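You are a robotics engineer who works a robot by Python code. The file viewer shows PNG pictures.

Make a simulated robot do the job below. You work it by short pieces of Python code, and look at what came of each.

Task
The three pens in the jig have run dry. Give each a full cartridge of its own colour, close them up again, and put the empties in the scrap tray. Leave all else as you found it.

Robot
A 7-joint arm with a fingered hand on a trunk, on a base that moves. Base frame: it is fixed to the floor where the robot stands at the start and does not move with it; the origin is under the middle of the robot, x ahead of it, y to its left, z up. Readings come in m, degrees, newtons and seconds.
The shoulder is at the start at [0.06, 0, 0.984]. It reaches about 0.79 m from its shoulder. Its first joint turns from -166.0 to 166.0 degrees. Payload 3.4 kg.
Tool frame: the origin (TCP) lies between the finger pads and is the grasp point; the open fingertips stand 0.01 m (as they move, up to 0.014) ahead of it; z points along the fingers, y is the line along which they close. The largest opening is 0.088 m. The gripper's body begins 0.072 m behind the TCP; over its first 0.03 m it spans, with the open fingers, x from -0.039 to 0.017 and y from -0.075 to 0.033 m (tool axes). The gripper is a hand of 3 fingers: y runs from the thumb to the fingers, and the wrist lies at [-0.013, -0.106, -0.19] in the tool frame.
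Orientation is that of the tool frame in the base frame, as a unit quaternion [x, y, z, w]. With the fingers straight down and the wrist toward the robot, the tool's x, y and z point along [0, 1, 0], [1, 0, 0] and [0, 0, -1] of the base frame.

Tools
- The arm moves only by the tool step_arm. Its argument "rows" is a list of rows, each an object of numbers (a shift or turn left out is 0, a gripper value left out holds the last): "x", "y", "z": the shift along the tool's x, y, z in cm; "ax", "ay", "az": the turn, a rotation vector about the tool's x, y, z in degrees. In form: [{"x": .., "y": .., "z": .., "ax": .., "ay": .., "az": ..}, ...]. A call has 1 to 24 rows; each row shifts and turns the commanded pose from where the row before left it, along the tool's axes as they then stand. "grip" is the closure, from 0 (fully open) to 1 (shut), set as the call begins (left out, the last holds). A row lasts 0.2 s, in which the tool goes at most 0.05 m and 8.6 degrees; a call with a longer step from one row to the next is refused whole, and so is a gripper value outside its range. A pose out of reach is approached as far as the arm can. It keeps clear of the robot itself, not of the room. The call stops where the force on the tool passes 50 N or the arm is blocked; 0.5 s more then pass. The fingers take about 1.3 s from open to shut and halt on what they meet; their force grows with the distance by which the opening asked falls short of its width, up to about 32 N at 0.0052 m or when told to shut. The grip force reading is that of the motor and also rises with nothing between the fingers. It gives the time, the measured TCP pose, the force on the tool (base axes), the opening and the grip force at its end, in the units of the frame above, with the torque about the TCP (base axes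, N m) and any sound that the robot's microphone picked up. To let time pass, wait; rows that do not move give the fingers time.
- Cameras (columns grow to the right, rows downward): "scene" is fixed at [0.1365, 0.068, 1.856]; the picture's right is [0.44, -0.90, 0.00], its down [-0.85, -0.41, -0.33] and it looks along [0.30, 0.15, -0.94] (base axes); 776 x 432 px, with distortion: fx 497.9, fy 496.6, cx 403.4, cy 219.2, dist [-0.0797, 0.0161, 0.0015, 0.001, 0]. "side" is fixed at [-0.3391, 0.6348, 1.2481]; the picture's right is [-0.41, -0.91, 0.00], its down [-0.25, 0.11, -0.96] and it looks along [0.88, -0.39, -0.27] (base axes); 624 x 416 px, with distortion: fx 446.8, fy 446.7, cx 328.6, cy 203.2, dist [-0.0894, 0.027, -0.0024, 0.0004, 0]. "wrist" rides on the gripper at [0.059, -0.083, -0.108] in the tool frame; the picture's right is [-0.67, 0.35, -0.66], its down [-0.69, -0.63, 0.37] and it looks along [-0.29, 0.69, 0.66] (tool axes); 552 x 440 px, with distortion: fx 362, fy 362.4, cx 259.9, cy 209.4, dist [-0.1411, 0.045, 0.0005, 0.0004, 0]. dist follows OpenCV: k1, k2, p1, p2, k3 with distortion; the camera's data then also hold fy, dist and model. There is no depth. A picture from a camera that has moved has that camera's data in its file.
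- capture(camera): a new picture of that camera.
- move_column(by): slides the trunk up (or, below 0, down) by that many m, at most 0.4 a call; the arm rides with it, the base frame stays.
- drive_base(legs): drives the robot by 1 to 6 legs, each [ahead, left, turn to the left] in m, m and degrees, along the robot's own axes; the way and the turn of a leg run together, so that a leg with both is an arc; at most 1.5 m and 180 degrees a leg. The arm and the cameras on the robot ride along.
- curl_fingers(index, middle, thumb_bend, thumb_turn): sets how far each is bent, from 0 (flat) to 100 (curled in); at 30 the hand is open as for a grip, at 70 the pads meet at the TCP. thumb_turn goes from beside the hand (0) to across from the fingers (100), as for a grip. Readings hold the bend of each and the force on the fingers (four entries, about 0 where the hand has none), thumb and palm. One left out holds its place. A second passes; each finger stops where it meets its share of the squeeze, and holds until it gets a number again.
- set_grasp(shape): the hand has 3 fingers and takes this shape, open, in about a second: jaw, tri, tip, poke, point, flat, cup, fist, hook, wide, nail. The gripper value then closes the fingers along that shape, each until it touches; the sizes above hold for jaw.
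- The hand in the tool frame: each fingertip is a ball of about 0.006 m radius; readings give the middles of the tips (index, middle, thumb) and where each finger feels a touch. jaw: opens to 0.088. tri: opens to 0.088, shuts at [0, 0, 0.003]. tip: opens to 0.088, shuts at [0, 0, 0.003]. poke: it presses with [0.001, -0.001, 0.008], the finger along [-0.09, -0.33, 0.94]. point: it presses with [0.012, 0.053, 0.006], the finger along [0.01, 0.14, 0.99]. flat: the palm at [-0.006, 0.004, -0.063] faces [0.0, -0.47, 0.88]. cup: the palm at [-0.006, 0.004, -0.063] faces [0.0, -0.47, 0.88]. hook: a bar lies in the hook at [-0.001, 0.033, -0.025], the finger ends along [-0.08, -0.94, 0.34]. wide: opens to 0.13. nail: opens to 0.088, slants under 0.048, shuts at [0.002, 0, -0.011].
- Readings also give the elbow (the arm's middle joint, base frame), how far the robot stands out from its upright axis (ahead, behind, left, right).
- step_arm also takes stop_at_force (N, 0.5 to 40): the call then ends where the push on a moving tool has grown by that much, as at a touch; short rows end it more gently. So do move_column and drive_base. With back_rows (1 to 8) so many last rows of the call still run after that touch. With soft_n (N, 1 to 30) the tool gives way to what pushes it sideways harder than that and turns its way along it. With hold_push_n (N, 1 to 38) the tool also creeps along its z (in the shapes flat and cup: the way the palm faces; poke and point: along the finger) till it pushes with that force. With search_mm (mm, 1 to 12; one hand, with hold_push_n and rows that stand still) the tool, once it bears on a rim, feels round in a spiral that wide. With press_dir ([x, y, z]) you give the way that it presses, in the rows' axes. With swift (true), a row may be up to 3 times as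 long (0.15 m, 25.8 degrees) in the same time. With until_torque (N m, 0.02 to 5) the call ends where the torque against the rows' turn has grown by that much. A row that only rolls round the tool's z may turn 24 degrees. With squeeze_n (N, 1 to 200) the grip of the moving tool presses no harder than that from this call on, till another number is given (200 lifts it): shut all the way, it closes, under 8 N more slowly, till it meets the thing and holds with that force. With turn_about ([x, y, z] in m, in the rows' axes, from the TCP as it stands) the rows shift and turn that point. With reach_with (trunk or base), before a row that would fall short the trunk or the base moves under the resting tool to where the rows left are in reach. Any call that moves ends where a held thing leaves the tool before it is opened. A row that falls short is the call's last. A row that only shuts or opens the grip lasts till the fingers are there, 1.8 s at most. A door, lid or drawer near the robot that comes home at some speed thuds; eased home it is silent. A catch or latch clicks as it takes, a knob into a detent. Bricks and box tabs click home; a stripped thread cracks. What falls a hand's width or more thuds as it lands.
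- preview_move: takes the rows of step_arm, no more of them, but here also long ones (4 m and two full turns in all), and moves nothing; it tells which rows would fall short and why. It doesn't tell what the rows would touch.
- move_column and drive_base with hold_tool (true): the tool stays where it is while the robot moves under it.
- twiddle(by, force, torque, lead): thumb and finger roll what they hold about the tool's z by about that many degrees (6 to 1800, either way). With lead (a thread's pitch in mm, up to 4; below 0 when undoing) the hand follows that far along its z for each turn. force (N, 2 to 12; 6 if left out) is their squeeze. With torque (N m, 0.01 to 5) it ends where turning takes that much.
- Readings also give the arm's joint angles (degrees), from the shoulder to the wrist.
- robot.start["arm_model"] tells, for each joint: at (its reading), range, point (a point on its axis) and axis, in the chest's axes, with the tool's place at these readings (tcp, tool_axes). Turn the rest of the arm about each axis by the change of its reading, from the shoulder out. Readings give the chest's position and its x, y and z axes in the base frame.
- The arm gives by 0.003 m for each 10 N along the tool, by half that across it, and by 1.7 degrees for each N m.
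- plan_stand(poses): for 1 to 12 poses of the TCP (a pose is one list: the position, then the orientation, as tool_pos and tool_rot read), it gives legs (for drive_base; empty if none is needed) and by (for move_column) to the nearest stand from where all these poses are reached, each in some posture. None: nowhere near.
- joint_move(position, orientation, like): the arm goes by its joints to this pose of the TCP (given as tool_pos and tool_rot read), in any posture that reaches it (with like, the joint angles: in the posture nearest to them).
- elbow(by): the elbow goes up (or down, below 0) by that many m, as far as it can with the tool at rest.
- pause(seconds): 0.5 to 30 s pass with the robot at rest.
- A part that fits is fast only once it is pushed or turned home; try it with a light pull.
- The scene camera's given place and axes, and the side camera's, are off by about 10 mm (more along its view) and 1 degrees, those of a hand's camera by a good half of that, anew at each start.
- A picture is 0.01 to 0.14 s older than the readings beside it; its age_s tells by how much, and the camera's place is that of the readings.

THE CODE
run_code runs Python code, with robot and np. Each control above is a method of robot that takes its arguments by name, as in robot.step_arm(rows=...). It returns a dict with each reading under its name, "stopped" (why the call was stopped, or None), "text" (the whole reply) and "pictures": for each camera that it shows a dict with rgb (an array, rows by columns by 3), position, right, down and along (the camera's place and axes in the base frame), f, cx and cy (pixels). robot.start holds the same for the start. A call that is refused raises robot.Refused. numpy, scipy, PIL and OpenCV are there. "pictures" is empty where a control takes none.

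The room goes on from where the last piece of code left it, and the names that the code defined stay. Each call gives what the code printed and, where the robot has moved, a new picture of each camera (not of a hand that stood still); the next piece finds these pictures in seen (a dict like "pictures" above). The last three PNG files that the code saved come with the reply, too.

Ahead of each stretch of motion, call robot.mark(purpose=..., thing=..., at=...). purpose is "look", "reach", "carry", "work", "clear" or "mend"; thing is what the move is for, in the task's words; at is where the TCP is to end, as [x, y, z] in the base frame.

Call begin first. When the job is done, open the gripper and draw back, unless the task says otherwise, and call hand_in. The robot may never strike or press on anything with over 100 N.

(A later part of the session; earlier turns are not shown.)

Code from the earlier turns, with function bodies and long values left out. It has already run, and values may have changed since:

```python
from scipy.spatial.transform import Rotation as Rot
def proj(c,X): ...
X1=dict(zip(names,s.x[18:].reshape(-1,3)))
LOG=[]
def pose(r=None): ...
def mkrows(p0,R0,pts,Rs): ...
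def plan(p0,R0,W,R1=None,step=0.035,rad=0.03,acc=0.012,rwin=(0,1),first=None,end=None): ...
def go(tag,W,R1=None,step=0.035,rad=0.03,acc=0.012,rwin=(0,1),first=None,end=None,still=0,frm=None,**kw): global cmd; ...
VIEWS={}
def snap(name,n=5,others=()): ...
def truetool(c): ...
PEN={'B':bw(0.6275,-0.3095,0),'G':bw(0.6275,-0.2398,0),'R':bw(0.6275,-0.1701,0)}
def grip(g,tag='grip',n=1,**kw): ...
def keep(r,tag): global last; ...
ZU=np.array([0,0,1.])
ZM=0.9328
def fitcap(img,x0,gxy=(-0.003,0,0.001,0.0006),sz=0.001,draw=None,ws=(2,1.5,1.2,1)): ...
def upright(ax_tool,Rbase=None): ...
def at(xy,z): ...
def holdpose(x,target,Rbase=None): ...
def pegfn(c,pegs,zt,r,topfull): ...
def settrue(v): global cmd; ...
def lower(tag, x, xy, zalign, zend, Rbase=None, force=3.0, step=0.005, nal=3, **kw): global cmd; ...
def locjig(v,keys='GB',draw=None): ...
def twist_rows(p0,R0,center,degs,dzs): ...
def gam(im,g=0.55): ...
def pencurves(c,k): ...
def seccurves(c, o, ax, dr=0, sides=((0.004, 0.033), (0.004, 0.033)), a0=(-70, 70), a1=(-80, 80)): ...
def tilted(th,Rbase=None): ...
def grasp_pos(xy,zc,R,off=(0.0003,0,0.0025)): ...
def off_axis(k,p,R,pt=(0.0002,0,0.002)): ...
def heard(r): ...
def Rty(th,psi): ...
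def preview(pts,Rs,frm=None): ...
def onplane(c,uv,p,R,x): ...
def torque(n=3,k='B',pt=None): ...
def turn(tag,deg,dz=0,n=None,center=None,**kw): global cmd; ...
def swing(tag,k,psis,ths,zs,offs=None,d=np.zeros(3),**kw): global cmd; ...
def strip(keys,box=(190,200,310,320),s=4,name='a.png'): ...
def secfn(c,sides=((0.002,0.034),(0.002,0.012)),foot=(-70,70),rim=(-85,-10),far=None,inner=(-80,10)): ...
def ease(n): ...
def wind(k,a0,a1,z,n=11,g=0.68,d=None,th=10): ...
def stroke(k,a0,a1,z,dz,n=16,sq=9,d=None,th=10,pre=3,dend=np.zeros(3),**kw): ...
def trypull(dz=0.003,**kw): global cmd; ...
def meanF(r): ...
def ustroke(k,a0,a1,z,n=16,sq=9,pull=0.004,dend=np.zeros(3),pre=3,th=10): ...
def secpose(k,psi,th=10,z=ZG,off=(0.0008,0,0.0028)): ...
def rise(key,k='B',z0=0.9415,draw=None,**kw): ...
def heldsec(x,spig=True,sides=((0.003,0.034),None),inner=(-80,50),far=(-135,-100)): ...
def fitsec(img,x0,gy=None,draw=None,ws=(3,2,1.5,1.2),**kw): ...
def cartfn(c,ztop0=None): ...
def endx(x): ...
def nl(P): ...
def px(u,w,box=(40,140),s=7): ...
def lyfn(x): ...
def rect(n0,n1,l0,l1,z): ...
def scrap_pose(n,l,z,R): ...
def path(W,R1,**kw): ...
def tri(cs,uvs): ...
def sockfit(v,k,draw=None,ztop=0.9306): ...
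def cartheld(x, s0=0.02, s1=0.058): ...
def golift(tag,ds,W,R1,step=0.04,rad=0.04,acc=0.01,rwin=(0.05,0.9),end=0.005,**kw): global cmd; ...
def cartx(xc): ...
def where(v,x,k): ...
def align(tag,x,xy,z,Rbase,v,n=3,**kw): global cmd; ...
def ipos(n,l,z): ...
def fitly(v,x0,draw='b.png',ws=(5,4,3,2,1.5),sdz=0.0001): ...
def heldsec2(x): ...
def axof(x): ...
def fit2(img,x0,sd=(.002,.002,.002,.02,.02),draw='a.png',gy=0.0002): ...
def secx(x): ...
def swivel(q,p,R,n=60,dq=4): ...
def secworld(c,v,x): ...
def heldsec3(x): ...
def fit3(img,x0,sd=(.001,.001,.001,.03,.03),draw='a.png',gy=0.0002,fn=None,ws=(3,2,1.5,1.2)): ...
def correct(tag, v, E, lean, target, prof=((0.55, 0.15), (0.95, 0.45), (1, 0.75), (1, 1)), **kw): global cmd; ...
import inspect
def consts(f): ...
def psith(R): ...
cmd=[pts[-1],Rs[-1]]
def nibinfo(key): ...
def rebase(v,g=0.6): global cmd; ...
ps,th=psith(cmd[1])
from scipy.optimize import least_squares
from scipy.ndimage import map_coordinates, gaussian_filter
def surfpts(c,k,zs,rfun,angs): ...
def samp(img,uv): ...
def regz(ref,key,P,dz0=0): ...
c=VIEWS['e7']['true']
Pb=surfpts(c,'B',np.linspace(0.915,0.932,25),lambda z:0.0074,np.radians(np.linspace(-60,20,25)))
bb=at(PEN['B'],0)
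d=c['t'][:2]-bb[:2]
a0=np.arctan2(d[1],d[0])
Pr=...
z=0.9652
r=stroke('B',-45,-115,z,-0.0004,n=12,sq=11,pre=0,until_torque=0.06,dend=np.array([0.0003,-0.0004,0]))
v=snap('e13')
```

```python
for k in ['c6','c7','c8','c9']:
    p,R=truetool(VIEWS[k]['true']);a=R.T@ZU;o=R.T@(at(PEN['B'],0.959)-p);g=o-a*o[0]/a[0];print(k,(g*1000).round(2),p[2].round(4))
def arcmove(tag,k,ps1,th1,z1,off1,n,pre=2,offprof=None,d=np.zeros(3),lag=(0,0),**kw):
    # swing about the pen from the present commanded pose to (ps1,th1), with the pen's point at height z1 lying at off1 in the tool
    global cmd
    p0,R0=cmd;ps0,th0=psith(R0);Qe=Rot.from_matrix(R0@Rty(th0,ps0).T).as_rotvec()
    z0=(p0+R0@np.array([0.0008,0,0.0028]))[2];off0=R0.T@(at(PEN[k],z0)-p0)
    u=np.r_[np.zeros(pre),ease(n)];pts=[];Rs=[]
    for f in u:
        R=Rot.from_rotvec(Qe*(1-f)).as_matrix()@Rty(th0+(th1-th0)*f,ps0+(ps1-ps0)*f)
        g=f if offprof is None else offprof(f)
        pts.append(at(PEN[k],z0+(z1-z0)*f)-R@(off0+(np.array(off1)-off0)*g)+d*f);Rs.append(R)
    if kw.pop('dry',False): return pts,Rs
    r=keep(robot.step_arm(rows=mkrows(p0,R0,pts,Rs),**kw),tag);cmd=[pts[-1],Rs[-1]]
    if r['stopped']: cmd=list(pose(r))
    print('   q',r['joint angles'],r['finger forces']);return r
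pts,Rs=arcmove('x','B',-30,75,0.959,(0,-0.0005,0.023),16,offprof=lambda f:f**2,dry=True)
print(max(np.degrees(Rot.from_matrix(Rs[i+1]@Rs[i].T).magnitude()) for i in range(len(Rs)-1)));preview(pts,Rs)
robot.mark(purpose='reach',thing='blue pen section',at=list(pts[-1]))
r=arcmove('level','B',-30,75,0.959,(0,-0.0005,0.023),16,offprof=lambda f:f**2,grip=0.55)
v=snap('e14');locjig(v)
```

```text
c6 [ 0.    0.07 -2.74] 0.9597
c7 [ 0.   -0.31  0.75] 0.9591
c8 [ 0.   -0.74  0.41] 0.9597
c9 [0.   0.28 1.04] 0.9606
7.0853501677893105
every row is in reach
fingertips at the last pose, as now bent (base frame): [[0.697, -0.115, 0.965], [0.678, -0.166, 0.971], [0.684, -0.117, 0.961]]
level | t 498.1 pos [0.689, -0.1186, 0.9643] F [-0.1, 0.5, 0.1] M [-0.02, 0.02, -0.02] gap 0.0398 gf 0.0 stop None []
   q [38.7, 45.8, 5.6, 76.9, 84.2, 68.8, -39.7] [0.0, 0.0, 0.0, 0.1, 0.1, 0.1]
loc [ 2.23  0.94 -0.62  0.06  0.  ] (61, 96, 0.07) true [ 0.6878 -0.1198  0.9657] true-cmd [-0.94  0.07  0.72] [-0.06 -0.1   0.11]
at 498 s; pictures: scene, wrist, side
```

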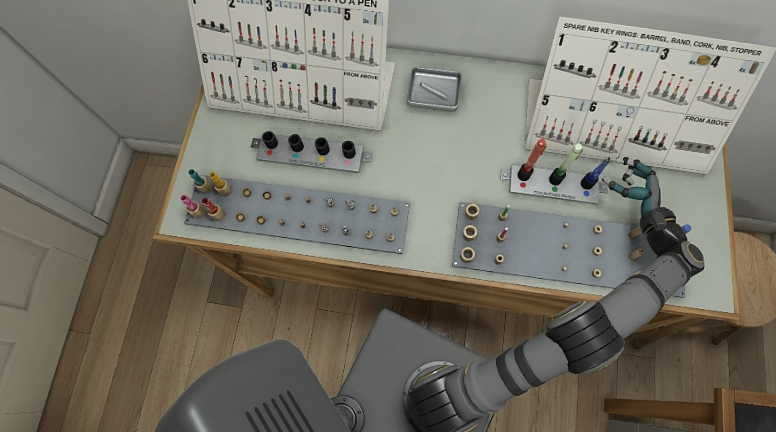

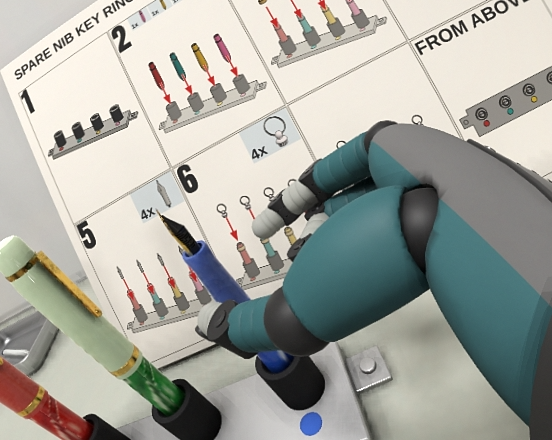

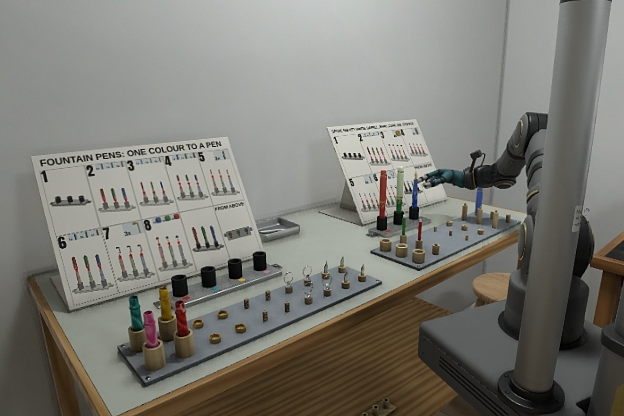

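```python
rebase(VIEWS['e14'],0.8)
Rj=Rty(75,-30);pj=grasp_pos(PEN['B'],0.959,Rj,(0,-0.0003,0.0008))
robot.mark(purpose='reach',thing='blue pen section',at=list(pj))
keep(robot.set_grasp(shape='jaw'),'jaw')
r=go('in',[pj],Rj,step=0.008,acc=0.004,grip=0.6)
v=snap('e15');p,R=locjig(v);a=R.T@ZU;o=R.T@(at(PEN['B'],0.959)-p);g=o-a*o[0]/a[0];print((g*1000).round(2))
```

```text
jaw | t 499.0 pos [0.6892, -0.1187, 0.9644] F [0.6, 0.5, -0.4] M [-0.02, 0.02, -0.02] gap 0.0808 gf 0.0 stop None []
in | t 500.6 pos [0.6948, -0.0992, 0.9601] F [0.9, -0.2, -0.5] M [0.02, 0.0, 0.01] gap 0.0357 gf 0.0 stop None []
   rows 4 err mm [ 1.9 -0.4  0.9] rot err [-0.03 -0.03  0.11] q [37.2, 45.1, 6.8, 79.7, 85.7, 66.2, -41.8]
loc [-0.59  1.11 -1.27  0.04  0.05] (56, 96, 0.09) true [ 0.6935 -0.0996  0.9598] true-cmd [ 0.58 -0.73  0.59] [-0.14  0.03 -0.04]
[ 0.   -1.02  1.41]
at 501 s; pictures: scene, wrist, side
```

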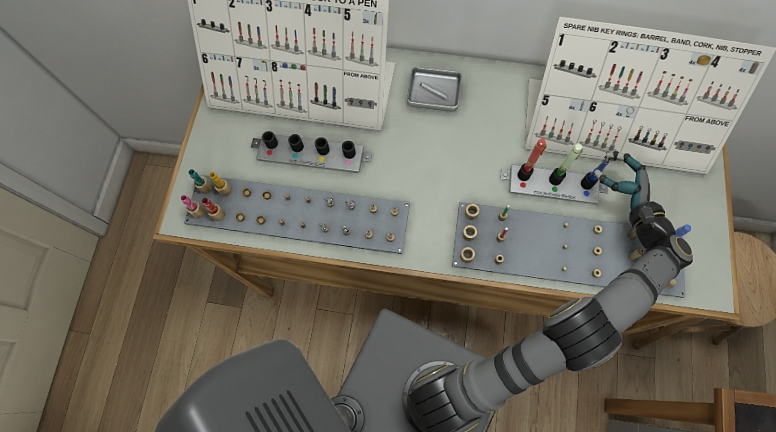

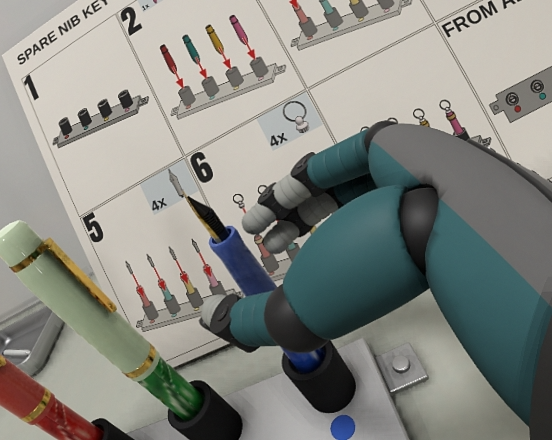

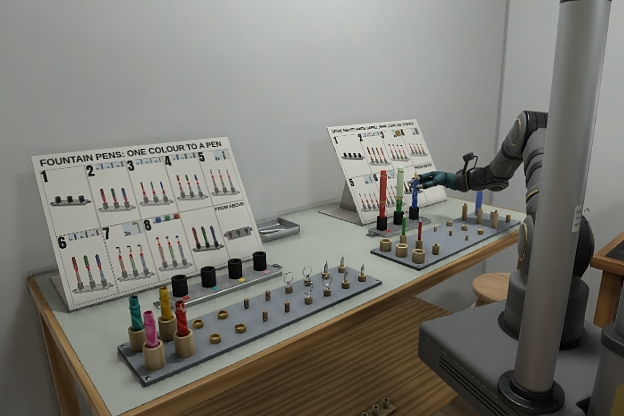

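```python
robot.mark(purpose='work',thing='blue pen section',at=list(pj))
r=grip(1,squeeze_n=20);v=snap('e16');locjig(v)
r=turn('tighten',-30,n=10,center=at(PEN['B'],0.959),until_torque=0.08)
v=snap('e17');locjig(v);print(psith(pose(r)[1]),r['touch'])
strip(['e16','e17'],box=(170,170,350,400),s=4)
```

```text
grip | t 502.7 pos [0.6949, -0.0973, 0.9574] F [3.7, 4.1, -0.3] M [-0.06, -0.05, -0.02] gap 0.0057 gf 20.3 stop None ['mean force: [0.96, 0.48, 0.44]']
   tips [[0.0043, 0.0059, 0.0029], [-0.0092, 0.0078, 0.0029], [0.0006, -0.0118, 0.0007]] ff [12.4, 8.0, 0.1, 0.1, 16.2, 0.0]
loc [ 1.06 -0.33 -1.44  0.04  0.02] (53, 96, 0.08) true [ 0.6942 -0.0976  0.9595] true-cmd [1.29 1.22 0.34] [-0.11 -0.22  0.05]
tighten | t 505.1 pos [0.6963, -0.0948, 0.9587] F [6.5, 4.0, 0.4] M [0.0, 0.03, 0.0] gap 0.0056 gf 19.7 stop None []
   tips [[0.0042, 0.0041, 0.0028], [-0.0082, 0.0084, 0.0034], [-0.0001, -0.008, 0.0011]] ff [12.0, 6.7, 0.0, 0.0, 14.1, 0.0]
loc [ 0.99 -0.2  -0.45  0.05 -0.01] (48, 96, 0.09) true [ 0.6959 -0.0956  0.9584] true-cmd [ 3.41  3.2  -0.8 ] [-0.1  -0.2   0.28]
(np.float64(-59.591815954354345), np.float64(74.98417234156823)) [[0.0053, 0.004, -0.0019], [-0.0079, 0.0054, 0.0004], [-0.0002, -0.0063, -0.0021]]
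at 505 s; pictures: scene, wrist, side, a.png
```

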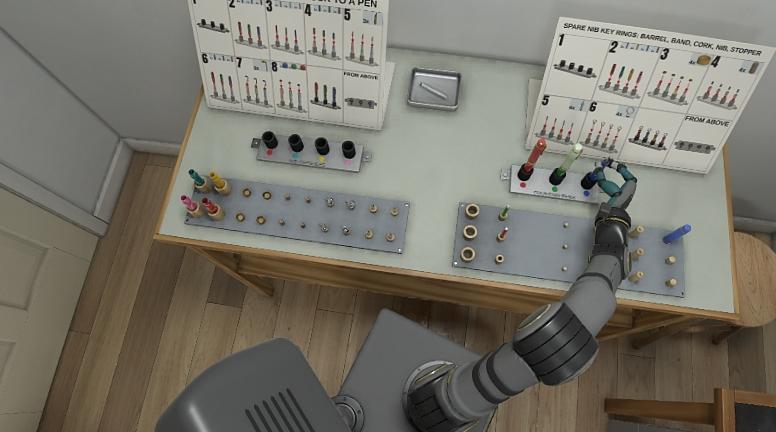

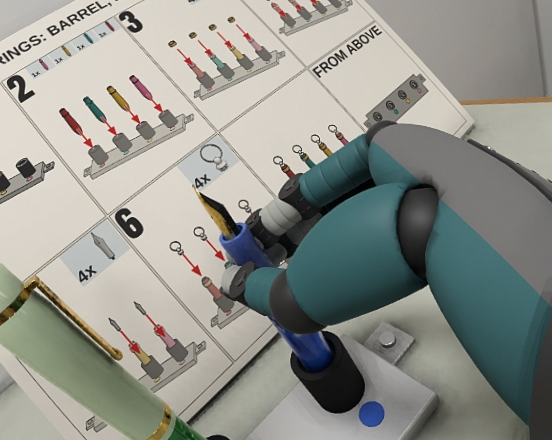

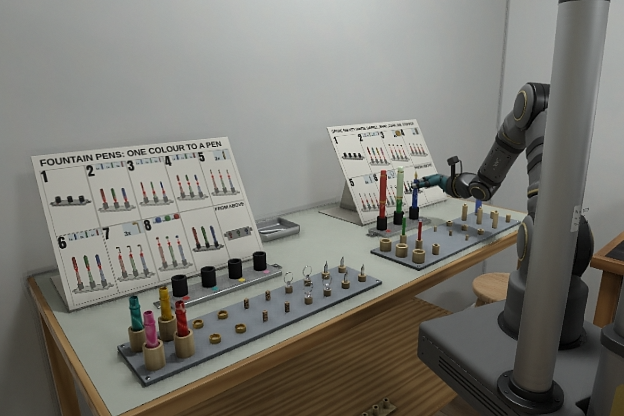

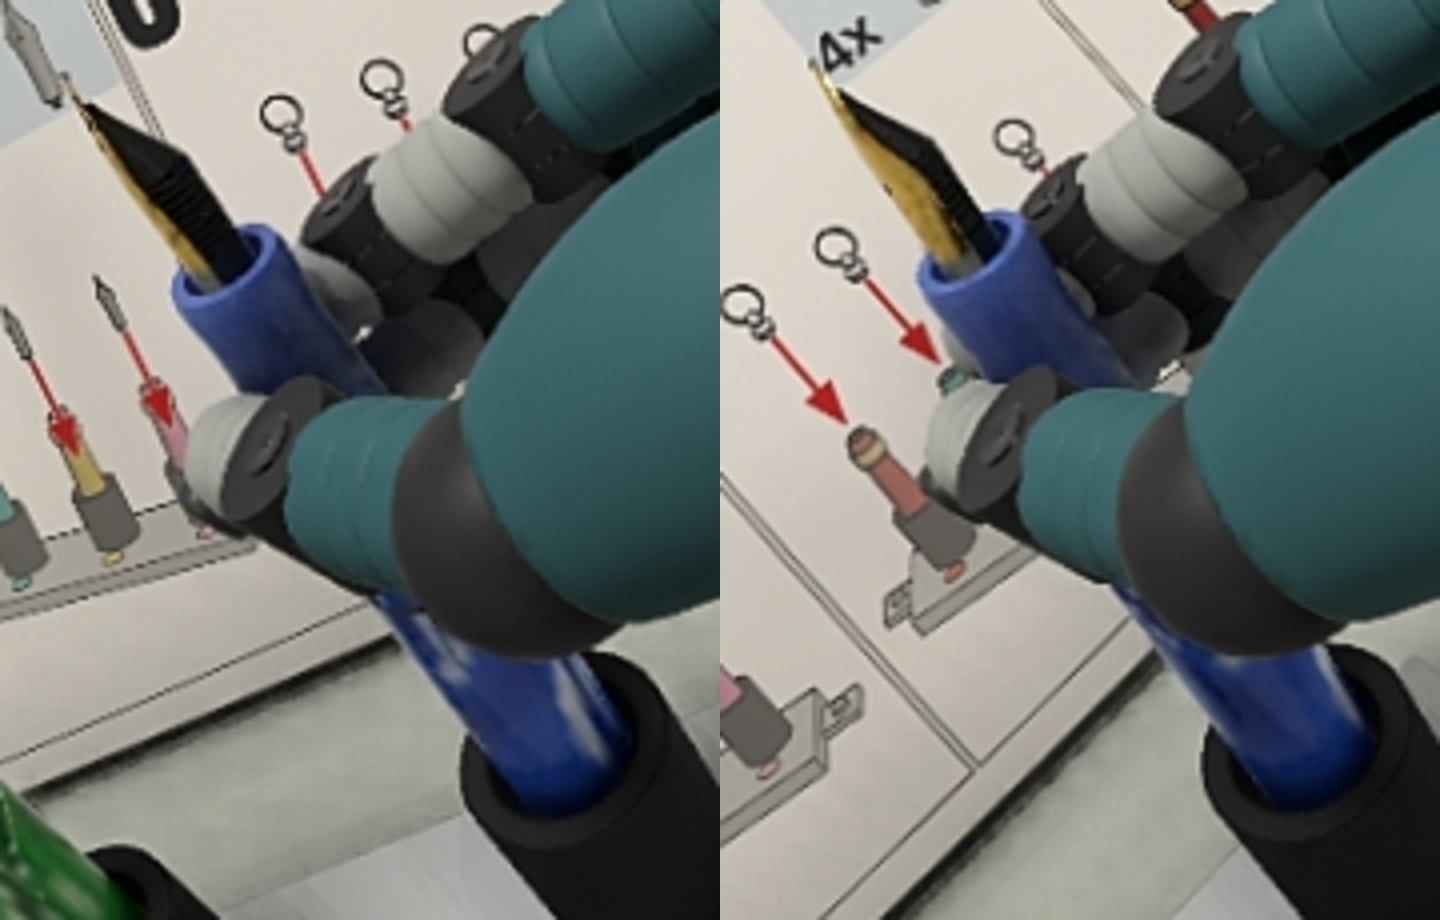

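```python
r=robot.capture(camera='wrist');print([k for k in r if k!='pictures']);print(r['text'][:600])
F,M=torque(6,'B',pt=truetool(VIEWS['e17']['true'])[0])
```

```text
['stopped', 'text', 'taken']
taken
F [7.01 3.91 1.1 ] M [-0.014 -0.026  0.017] sd [0.023 0.037 0.029] about axis [-0.012 -0.029  0.012] t 508.2 [[0.0042, 0.0041, 0.0028], [-0.0107, 0.0081, 0.0036], [0.0006, -0.0093, 0.0004]] [10.6, 9.7, 0.0, 0.1, 13.9, 0.0]
at 508 s; pictures: scene, wrist, side
```

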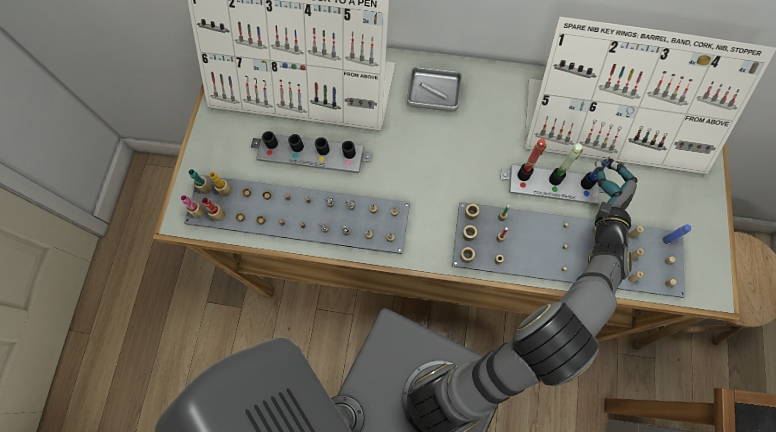

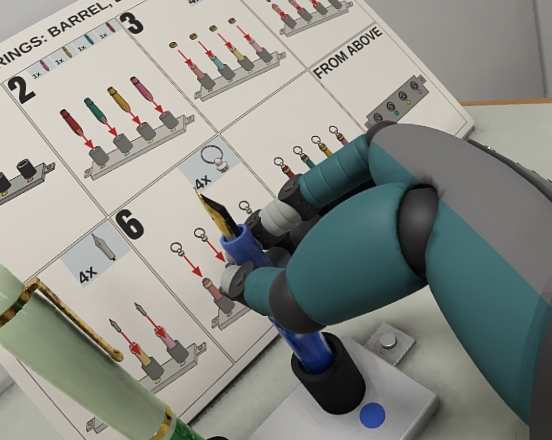

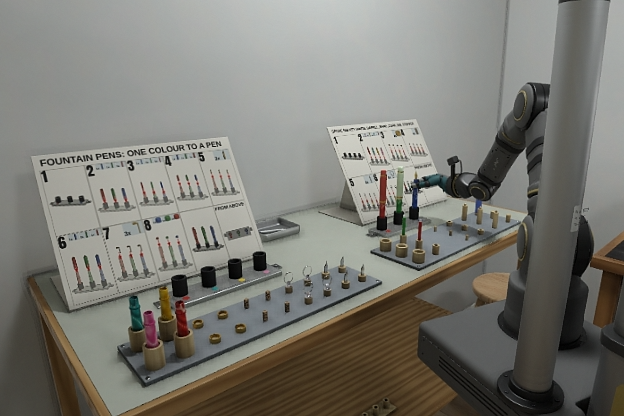

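```python
robot.mark(purpose='work',thing='blue pen section',at=list(grasp_pos(PEN['B'],0.959,Rty(75,-35),(0,-0.0008,0.0024))))
r=arcmove('regrip','B',-35,75,0.959,(0,-0.0008,0.0024),5,pre=2,grip=0.68)
def penoff(v,k,z=0.959):
    p,R=truetool(v['true']);a=R.T@ZU;o=R.T@(at(PEN[k],z)-p);g=o-a*o[0]/a[0];print('pen in tool',(g*1000).round(2),'z',p[2].round(4));return g
v=snap('e18');locjig(v);penoff(v,'B')
```

```text
regrip | t 511.9 pos [0.6941, -0.1006, 0.9581] F [0.1, 0.4, -1.2] M [0.03, 0.02, 0.03] gap 0.026 gf 0.0 stop None []
   q [38.2, 41.8, 8.1, 85.6, 89.7, 61.7, -44.7] [0.1, 0.1, 0.0, 0.1, 0.0, 0.0]
loc [0.02 2.16 0.17 0.05 0.02] (53, 96, 0.06) true [ 0.6935 -0.1014  0.9594] true-cmd [ 0.66 -0.92 -0.2 ] [0.2  0.04 0.1 ]
pen in tool [ 0.   -1.69  3.12] z 0.9594
at 512 s; pictures: scene, wrist, side
```

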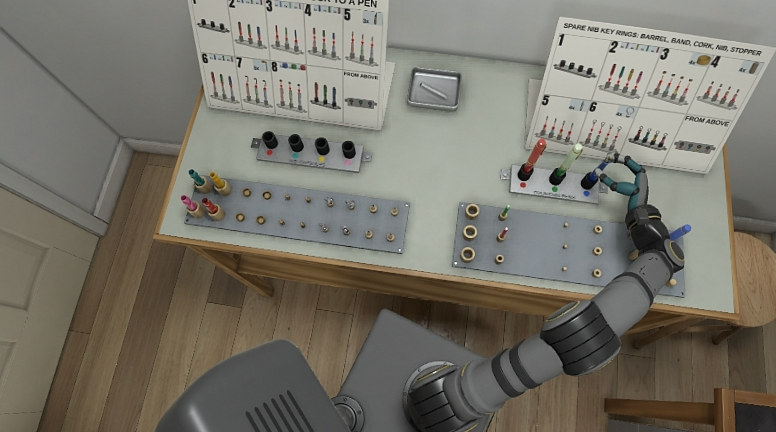

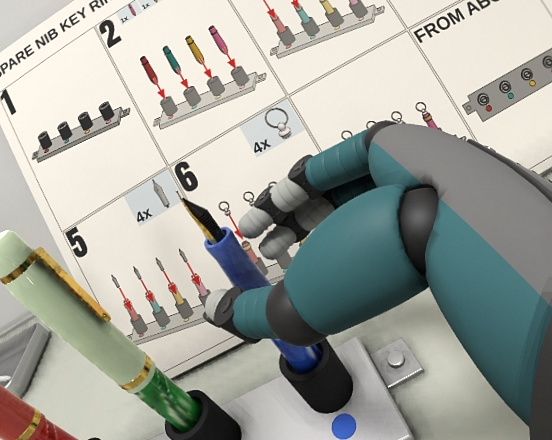

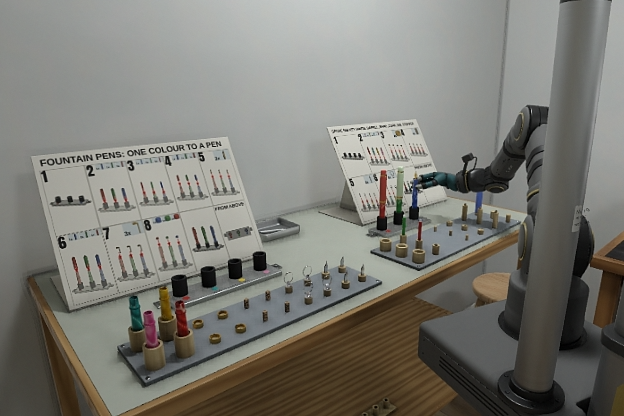

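```python
r=grip(1,squeeze_n=22);print(r['touch']);v=snap('e19');locjig(v);penoff(v,'B')
```

```text
grip | t 513.3 pos [0.6939, -0.1003, 0.958] F [-1.8, -0.9, 0.6] M [-0.05, 0.06, -0.02] gap 0.0052 gf 21.6 stop None ['mean force: [-0.36, -0.25, 0.26]']
   tips [[0.0068, 0.0077, 0.0038], [-0.0098, 0.0095, 0.0033], [0.0002, -0.0104, 0.0036]] ff [12.0, 6.7, 0.0, 0.0, 19.3, 0.0]
[[0.0073, 0.0048, 0.0024], [-0.01, 0.0046, 0.0044], [-0.0003, -0.0074, 0.003]]
loc [-0.03  2.33 -0.08  0.06  0.03] (53, 96, 0.06) true [ 0.6934 -0.1012  0.9596] true-cmd [ 0.55 -0.73 -0.07] [ 0.2  -0.01  0.02]
pen in tool [ 0.   -1.54  2.96] z 0.9596
at 513 s; pictures: scene, wrist, side
```

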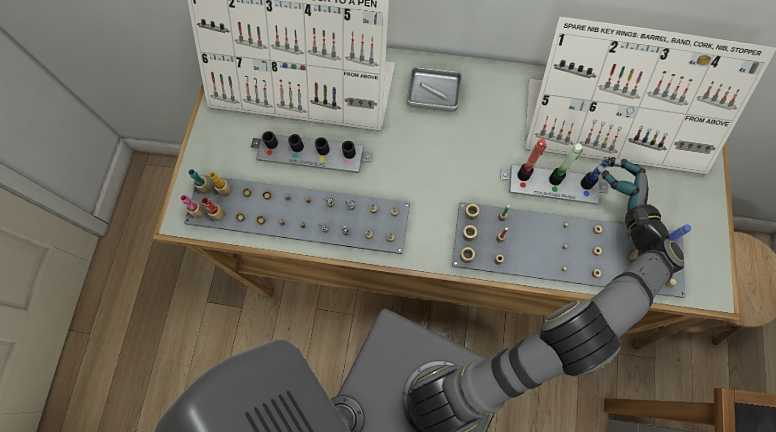

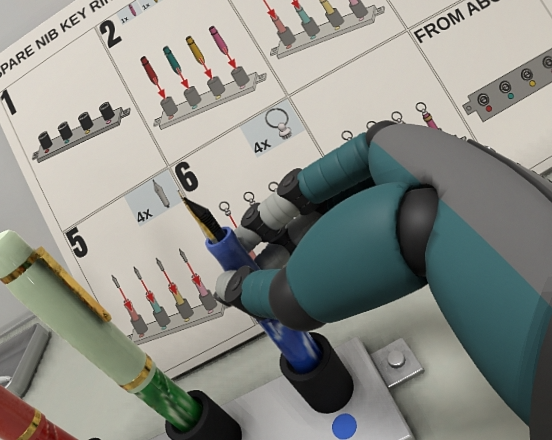

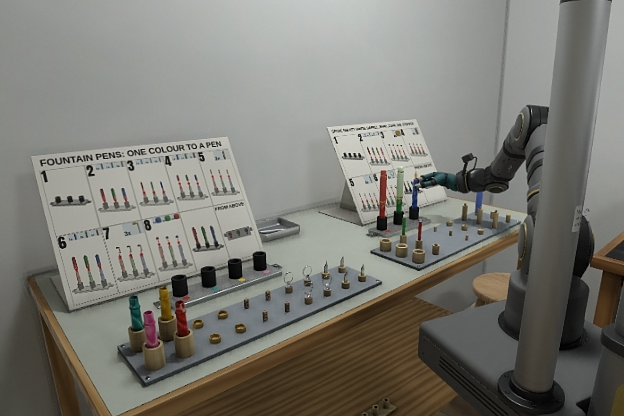

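```python
p0,R0=cmd;n=8;u=np.linspace(0,1,n+1)[1:]
pts,Rs=twist_rows(p0,R0,at(PEN['B'],0.959),-24*u,0*u)
pts=[p+R[:,2]*0.0006*min(1,3*f) for p,R,f in zip(pts,Rs,u)]
r=keep(robot.step_arm(rows=mkrows(p0,R0,pts,Rs),until_torque=0.09),'tighten');cmd=[pts[-1],Rs[-1]]
if r['stopped']: cmd=list(pose(r))
print(r['fingertips'],r['touch'],r['finger forces'])
v=snap('e20');locjig(v);penoff(v,'B');print(psith(pose(r)[1]))
strip(['e19','e20'],box=(170,170,350,400),s=4)
```

```text
tighten | t 516.6 pos [0.6936, -0.0976, 0.9596] F [-1.2, 2.1, -0.6] M [0.01, 0.05, 0.1] gap 0.005 gf 21.8 stop stopped in row 8: the torque grew by the amount asked; the commanded pose is now the measured one []
[[0.0033, 0.0068, 0.0033], [-0.008, 0.0082, 0.003], [-0.0007, -0.0103, 0.0024]] [[0.0029, 0.0053, 0.0014], [-0.0089, 0.0058, 0.004], [-0.0016, -0.0075, 0.0016]] [13.6, 8.2, 0.1, 0.0, 22.1, 0.1]
loc [-0.35  0.34 -0.58  0.06  0.02] (49, 96, 0.06) true [ 0.6929 -0.0995  0.96  ] true-cmd [-0.66 -1.95  0.42] [-0.04 -0.02  0.03]
pen in tool [ 0.   -1.05  1.15] z 0.96
(np.float64(-55.244808288932745), np.float64(74.99041092065058))
at 517 s; pictures: scene, wrist, side, a.png
```

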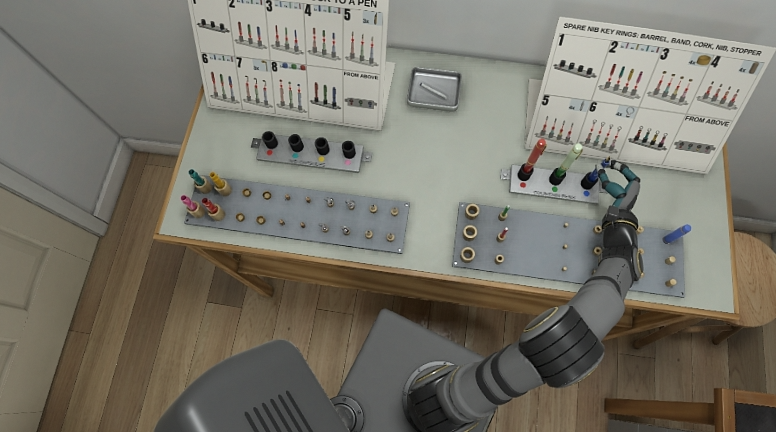

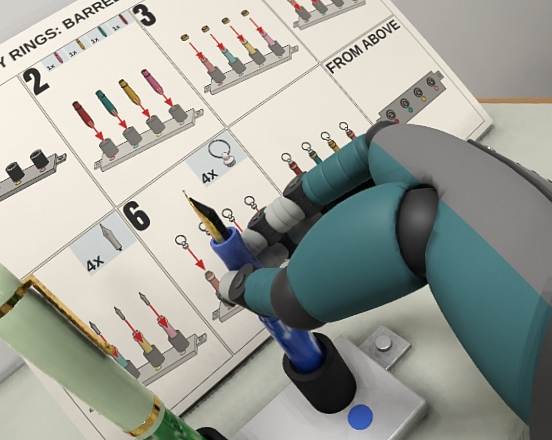

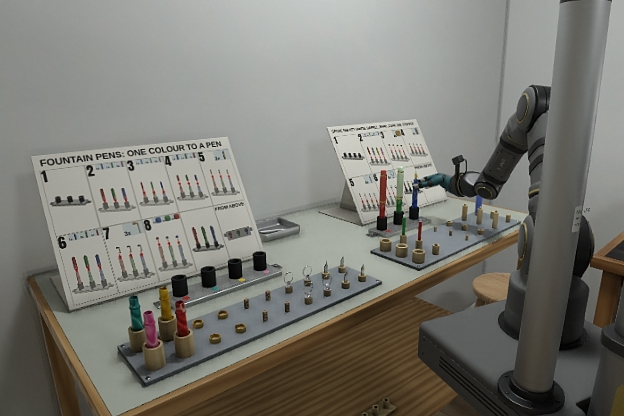

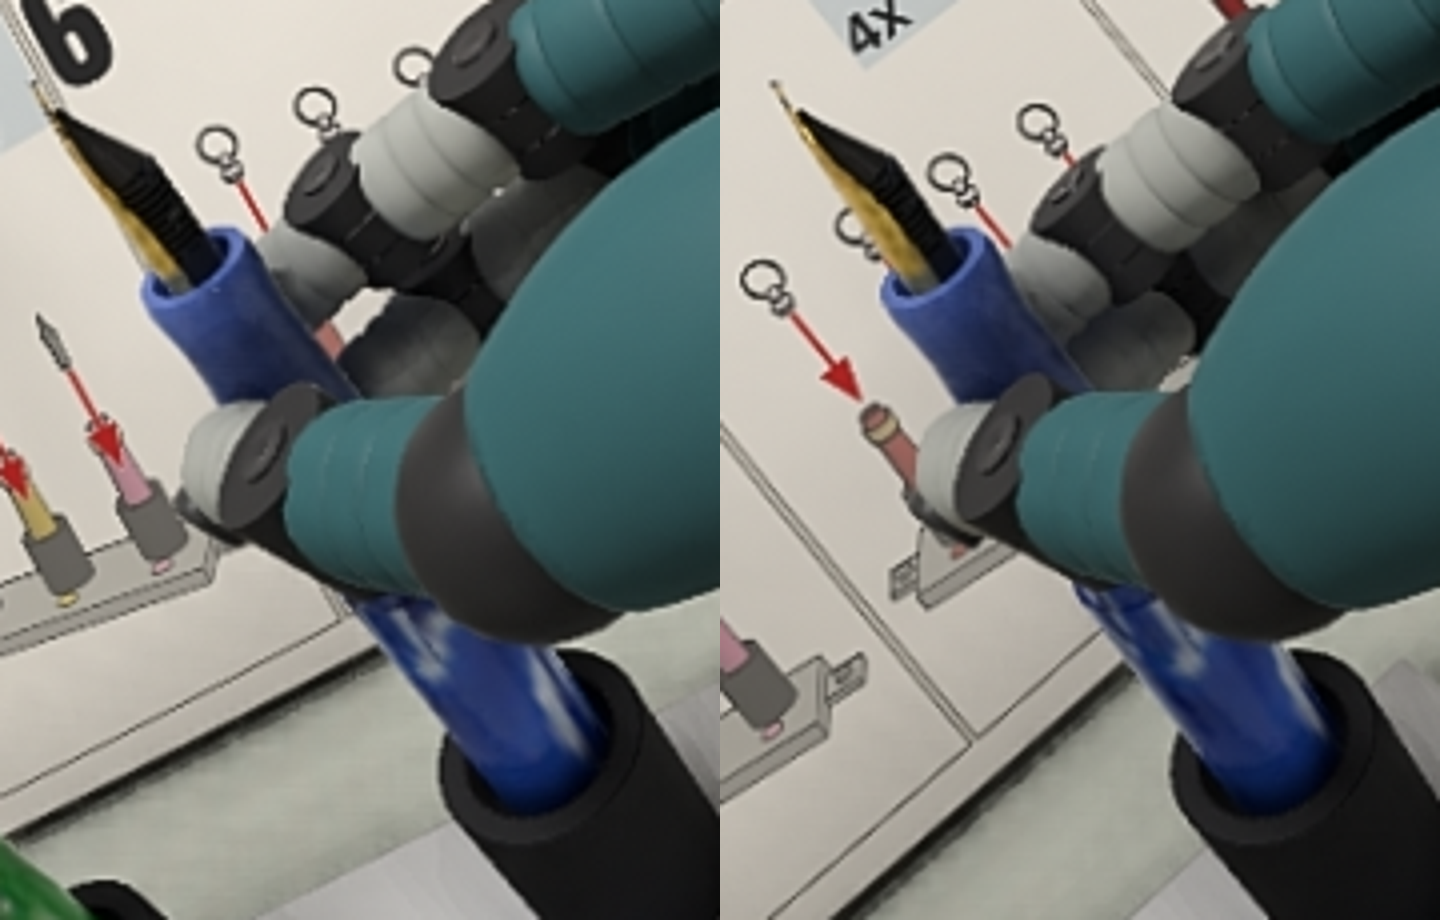

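```python
rebase(VIEWS['e20'],1.0)
robot.mark(purpose='work',thing='blue pen section',at=list(cmd[0]+[0,0,0.003]))
r=trypull(0.003);print(meanF(r))
v=snap('e21');locjig(v)
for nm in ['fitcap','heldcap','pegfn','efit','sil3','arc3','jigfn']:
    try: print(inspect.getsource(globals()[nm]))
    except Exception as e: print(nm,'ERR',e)
for i in range(2,12): print(LOG[i][0],{k:LOG[i][1][k] for k in ['tool_pos','tool_rot','wrist_force','finger_gap','grasp_force','fingertips','finger forces','joint angles'] if k in LOG[i][1]})
print({k:np.round(X1[k],4) for k in X1})
```

```text
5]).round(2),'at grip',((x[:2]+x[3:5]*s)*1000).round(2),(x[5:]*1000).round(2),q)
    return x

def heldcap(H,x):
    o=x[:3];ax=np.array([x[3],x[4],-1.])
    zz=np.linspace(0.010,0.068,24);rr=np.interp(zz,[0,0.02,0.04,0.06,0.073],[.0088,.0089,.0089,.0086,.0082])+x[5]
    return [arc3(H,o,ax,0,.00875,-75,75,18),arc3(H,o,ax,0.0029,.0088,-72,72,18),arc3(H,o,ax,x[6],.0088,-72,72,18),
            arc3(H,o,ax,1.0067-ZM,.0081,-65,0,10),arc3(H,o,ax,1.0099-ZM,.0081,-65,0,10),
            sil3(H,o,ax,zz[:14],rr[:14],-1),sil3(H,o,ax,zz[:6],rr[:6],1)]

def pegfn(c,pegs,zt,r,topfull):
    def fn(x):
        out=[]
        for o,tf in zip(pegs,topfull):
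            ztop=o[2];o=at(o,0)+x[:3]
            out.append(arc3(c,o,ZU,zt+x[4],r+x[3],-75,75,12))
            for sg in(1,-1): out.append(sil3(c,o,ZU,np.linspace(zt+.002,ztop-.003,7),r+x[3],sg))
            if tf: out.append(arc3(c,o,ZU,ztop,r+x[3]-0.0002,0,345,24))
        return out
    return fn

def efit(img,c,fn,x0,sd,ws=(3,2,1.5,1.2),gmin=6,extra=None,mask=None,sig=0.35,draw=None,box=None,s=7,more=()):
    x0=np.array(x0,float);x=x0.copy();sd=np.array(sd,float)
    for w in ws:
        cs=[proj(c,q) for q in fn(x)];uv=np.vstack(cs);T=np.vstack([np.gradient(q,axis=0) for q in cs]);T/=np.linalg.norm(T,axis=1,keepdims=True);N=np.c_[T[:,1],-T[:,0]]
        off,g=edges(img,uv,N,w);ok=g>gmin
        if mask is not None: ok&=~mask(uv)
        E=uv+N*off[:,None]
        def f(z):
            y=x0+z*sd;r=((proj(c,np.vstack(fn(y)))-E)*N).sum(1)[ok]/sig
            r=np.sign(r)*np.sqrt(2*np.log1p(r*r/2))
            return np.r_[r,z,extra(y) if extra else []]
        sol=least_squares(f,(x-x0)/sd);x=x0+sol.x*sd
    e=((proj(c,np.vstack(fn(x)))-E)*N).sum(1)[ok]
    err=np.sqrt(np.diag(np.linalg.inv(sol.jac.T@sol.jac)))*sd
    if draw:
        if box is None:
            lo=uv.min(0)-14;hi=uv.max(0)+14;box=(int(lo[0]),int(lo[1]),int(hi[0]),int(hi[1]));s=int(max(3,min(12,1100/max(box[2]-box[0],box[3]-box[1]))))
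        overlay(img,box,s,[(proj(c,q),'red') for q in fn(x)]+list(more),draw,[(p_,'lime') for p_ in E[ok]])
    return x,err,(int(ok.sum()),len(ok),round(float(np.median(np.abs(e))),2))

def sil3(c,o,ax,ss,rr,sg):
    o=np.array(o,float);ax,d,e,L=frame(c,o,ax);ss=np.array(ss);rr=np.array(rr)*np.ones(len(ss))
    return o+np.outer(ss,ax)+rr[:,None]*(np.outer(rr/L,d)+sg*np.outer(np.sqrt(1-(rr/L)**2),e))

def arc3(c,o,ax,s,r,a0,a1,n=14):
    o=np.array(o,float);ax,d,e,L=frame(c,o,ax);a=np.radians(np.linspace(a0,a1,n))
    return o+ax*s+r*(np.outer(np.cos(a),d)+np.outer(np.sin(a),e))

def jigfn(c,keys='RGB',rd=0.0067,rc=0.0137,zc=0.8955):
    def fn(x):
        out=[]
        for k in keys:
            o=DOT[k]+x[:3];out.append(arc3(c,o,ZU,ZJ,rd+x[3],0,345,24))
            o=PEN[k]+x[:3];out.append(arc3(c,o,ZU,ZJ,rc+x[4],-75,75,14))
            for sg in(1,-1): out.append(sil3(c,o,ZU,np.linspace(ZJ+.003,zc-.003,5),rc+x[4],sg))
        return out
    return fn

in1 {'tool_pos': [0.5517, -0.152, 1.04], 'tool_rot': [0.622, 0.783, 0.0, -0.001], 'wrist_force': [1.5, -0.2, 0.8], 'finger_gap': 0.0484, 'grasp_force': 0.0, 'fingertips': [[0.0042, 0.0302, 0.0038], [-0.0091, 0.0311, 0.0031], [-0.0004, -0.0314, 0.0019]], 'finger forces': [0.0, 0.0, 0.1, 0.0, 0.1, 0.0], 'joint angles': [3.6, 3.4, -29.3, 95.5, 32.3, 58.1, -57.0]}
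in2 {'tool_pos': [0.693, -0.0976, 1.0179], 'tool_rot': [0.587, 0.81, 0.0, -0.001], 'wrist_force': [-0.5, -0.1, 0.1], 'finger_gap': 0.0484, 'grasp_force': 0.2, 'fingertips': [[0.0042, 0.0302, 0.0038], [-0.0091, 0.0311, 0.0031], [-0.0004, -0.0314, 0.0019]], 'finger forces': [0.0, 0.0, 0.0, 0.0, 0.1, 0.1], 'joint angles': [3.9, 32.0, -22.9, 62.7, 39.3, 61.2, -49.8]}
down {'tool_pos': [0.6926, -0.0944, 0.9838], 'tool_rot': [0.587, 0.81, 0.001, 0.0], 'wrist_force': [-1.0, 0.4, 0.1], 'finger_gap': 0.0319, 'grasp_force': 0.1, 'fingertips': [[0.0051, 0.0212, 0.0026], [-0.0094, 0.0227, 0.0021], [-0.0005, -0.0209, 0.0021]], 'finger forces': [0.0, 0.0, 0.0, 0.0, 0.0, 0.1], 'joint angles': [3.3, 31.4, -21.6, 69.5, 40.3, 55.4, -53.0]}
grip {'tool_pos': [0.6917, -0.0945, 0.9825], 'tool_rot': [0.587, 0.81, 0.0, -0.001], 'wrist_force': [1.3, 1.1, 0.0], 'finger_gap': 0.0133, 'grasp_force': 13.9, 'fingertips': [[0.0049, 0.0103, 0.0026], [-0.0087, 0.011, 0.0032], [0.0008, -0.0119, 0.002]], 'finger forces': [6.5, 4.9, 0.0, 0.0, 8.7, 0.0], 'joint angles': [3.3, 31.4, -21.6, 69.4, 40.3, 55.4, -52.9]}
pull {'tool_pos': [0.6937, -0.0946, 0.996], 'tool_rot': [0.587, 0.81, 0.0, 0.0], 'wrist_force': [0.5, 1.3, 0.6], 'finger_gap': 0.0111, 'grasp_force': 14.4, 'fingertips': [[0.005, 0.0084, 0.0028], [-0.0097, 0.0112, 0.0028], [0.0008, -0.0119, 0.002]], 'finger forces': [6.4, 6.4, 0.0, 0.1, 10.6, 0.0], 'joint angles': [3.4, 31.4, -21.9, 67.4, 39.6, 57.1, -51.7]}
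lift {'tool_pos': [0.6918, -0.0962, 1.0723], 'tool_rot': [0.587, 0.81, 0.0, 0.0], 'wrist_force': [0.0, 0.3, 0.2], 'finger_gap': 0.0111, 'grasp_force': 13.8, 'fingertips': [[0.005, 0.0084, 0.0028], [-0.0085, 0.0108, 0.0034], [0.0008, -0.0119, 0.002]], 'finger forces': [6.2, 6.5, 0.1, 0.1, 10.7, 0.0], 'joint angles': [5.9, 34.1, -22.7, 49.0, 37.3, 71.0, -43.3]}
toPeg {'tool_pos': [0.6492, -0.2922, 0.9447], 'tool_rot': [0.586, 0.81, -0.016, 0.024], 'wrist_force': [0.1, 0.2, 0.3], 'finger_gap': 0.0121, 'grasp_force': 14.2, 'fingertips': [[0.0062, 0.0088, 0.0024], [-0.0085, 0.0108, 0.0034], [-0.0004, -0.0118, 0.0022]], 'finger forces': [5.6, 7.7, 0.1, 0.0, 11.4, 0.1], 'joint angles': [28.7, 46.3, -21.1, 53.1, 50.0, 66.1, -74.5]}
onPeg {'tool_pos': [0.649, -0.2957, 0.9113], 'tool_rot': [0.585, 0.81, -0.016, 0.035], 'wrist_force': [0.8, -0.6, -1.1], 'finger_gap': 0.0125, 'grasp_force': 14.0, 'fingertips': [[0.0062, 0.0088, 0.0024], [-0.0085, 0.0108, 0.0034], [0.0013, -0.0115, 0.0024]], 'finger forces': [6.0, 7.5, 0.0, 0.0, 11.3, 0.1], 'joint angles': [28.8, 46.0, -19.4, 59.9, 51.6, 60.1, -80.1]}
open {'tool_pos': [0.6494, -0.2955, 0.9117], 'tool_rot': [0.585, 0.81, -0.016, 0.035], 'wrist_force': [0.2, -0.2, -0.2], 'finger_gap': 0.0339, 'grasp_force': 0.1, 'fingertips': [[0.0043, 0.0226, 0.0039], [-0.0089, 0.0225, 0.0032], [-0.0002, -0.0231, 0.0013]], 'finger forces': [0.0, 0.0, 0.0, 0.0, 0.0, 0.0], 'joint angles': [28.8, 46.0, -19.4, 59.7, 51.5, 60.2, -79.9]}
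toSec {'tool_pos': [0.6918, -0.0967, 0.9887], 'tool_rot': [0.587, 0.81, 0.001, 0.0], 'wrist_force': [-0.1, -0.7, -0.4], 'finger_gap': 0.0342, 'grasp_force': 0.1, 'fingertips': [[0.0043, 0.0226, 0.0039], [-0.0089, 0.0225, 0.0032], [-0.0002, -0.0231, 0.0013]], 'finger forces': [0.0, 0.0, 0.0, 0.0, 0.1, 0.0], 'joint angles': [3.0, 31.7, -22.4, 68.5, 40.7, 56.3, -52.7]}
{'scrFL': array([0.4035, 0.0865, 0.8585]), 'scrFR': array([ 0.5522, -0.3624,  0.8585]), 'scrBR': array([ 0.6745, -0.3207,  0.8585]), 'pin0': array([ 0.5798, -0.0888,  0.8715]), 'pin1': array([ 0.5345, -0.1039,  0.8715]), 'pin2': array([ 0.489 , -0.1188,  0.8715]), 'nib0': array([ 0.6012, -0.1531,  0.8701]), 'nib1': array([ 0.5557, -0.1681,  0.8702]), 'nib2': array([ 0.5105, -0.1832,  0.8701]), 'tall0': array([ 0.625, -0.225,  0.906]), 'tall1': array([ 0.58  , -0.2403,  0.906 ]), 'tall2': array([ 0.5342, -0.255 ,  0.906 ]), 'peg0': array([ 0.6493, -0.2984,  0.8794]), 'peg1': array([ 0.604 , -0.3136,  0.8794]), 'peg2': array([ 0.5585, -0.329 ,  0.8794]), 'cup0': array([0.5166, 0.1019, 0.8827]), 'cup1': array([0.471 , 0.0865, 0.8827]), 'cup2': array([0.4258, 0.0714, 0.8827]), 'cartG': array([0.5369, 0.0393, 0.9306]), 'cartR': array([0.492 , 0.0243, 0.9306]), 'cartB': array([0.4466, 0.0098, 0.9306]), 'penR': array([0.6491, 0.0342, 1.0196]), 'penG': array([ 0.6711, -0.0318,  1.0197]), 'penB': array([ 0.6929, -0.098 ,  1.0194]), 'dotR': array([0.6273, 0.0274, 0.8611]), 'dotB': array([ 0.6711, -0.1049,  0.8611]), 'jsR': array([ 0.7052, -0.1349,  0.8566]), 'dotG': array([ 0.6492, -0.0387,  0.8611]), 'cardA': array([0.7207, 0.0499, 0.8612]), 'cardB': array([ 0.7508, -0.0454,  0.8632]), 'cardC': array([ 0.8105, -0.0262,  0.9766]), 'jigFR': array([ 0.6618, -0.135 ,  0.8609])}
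at 517 s; pictures: scene, wrist, side
```

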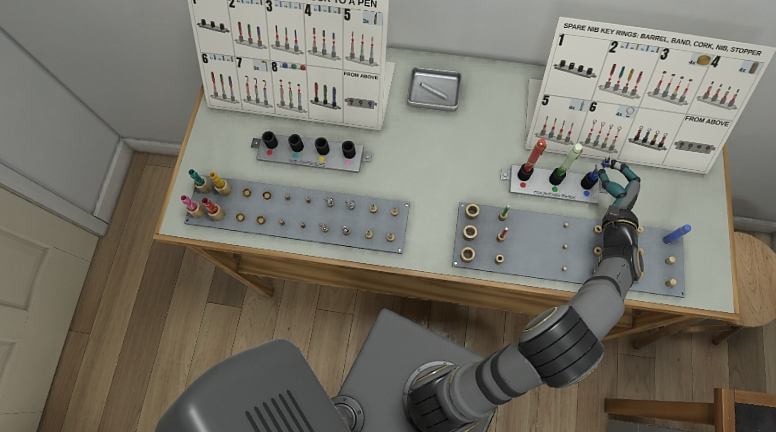

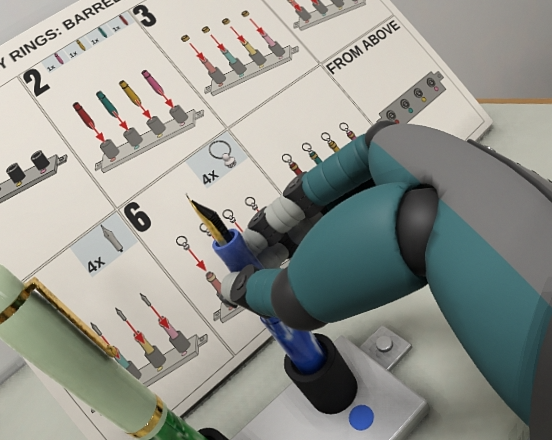

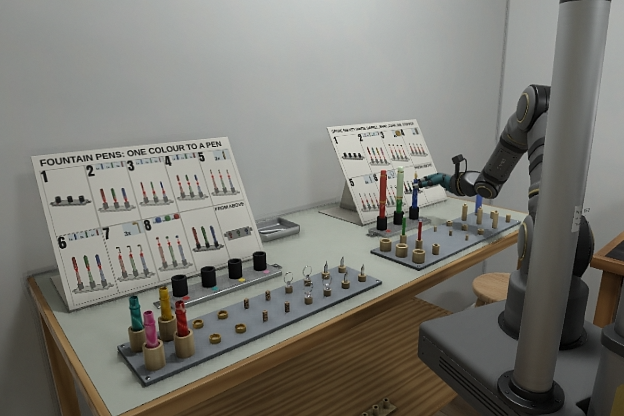

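```python
print(LOG[-1][0],meanF(LOG[-1][1]),LOG[-1][1]['stopped'],[l for l in LOG[-1][1]['text'].split('\n') if l.startswith('heard')])
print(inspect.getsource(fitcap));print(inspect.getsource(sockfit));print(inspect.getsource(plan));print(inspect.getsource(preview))
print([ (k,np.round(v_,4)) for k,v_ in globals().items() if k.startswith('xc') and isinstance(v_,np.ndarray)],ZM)
strip(['v4','v5','v6','v7','v8'],box=(130,150,330,420),s=2,name='a.png')
```

```text
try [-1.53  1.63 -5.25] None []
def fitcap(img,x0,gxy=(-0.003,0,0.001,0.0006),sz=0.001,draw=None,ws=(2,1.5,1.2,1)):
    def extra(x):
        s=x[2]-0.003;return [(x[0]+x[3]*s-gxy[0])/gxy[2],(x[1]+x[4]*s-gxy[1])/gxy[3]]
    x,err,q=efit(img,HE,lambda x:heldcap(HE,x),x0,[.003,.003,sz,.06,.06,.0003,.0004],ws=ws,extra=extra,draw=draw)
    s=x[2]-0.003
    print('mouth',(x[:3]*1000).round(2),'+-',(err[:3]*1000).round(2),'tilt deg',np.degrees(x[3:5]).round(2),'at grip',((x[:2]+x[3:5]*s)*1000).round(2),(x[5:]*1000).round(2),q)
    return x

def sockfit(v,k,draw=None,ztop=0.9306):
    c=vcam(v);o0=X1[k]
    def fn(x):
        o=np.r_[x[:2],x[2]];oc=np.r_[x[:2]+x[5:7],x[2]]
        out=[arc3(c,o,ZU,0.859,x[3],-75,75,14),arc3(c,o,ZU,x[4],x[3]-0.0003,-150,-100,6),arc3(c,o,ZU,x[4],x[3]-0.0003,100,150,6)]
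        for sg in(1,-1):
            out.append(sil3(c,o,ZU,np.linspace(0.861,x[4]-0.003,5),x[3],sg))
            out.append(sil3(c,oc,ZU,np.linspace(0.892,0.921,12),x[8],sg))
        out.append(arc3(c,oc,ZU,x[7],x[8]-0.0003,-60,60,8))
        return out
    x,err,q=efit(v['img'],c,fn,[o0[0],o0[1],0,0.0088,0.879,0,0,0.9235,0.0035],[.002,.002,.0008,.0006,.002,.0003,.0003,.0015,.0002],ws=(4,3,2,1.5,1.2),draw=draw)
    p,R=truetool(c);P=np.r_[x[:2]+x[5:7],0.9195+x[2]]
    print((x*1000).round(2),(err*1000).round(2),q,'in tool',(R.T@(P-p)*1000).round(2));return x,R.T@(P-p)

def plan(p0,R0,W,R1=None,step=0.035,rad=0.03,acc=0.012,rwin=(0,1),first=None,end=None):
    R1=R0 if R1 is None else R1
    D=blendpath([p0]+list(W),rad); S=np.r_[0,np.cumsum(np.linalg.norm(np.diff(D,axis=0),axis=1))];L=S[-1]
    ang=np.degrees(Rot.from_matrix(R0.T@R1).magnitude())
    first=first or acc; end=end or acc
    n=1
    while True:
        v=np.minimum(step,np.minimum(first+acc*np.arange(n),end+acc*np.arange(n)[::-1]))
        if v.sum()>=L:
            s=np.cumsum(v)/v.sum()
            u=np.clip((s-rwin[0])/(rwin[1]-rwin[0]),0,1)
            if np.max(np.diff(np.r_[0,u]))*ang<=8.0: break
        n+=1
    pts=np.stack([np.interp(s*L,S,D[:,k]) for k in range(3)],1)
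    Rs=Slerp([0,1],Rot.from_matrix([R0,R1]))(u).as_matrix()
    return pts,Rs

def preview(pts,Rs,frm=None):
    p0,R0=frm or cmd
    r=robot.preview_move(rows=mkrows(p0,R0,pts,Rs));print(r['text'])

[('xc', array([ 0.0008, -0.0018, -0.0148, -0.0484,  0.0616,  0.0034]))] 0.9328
at 517 s; pictures: a.png
```

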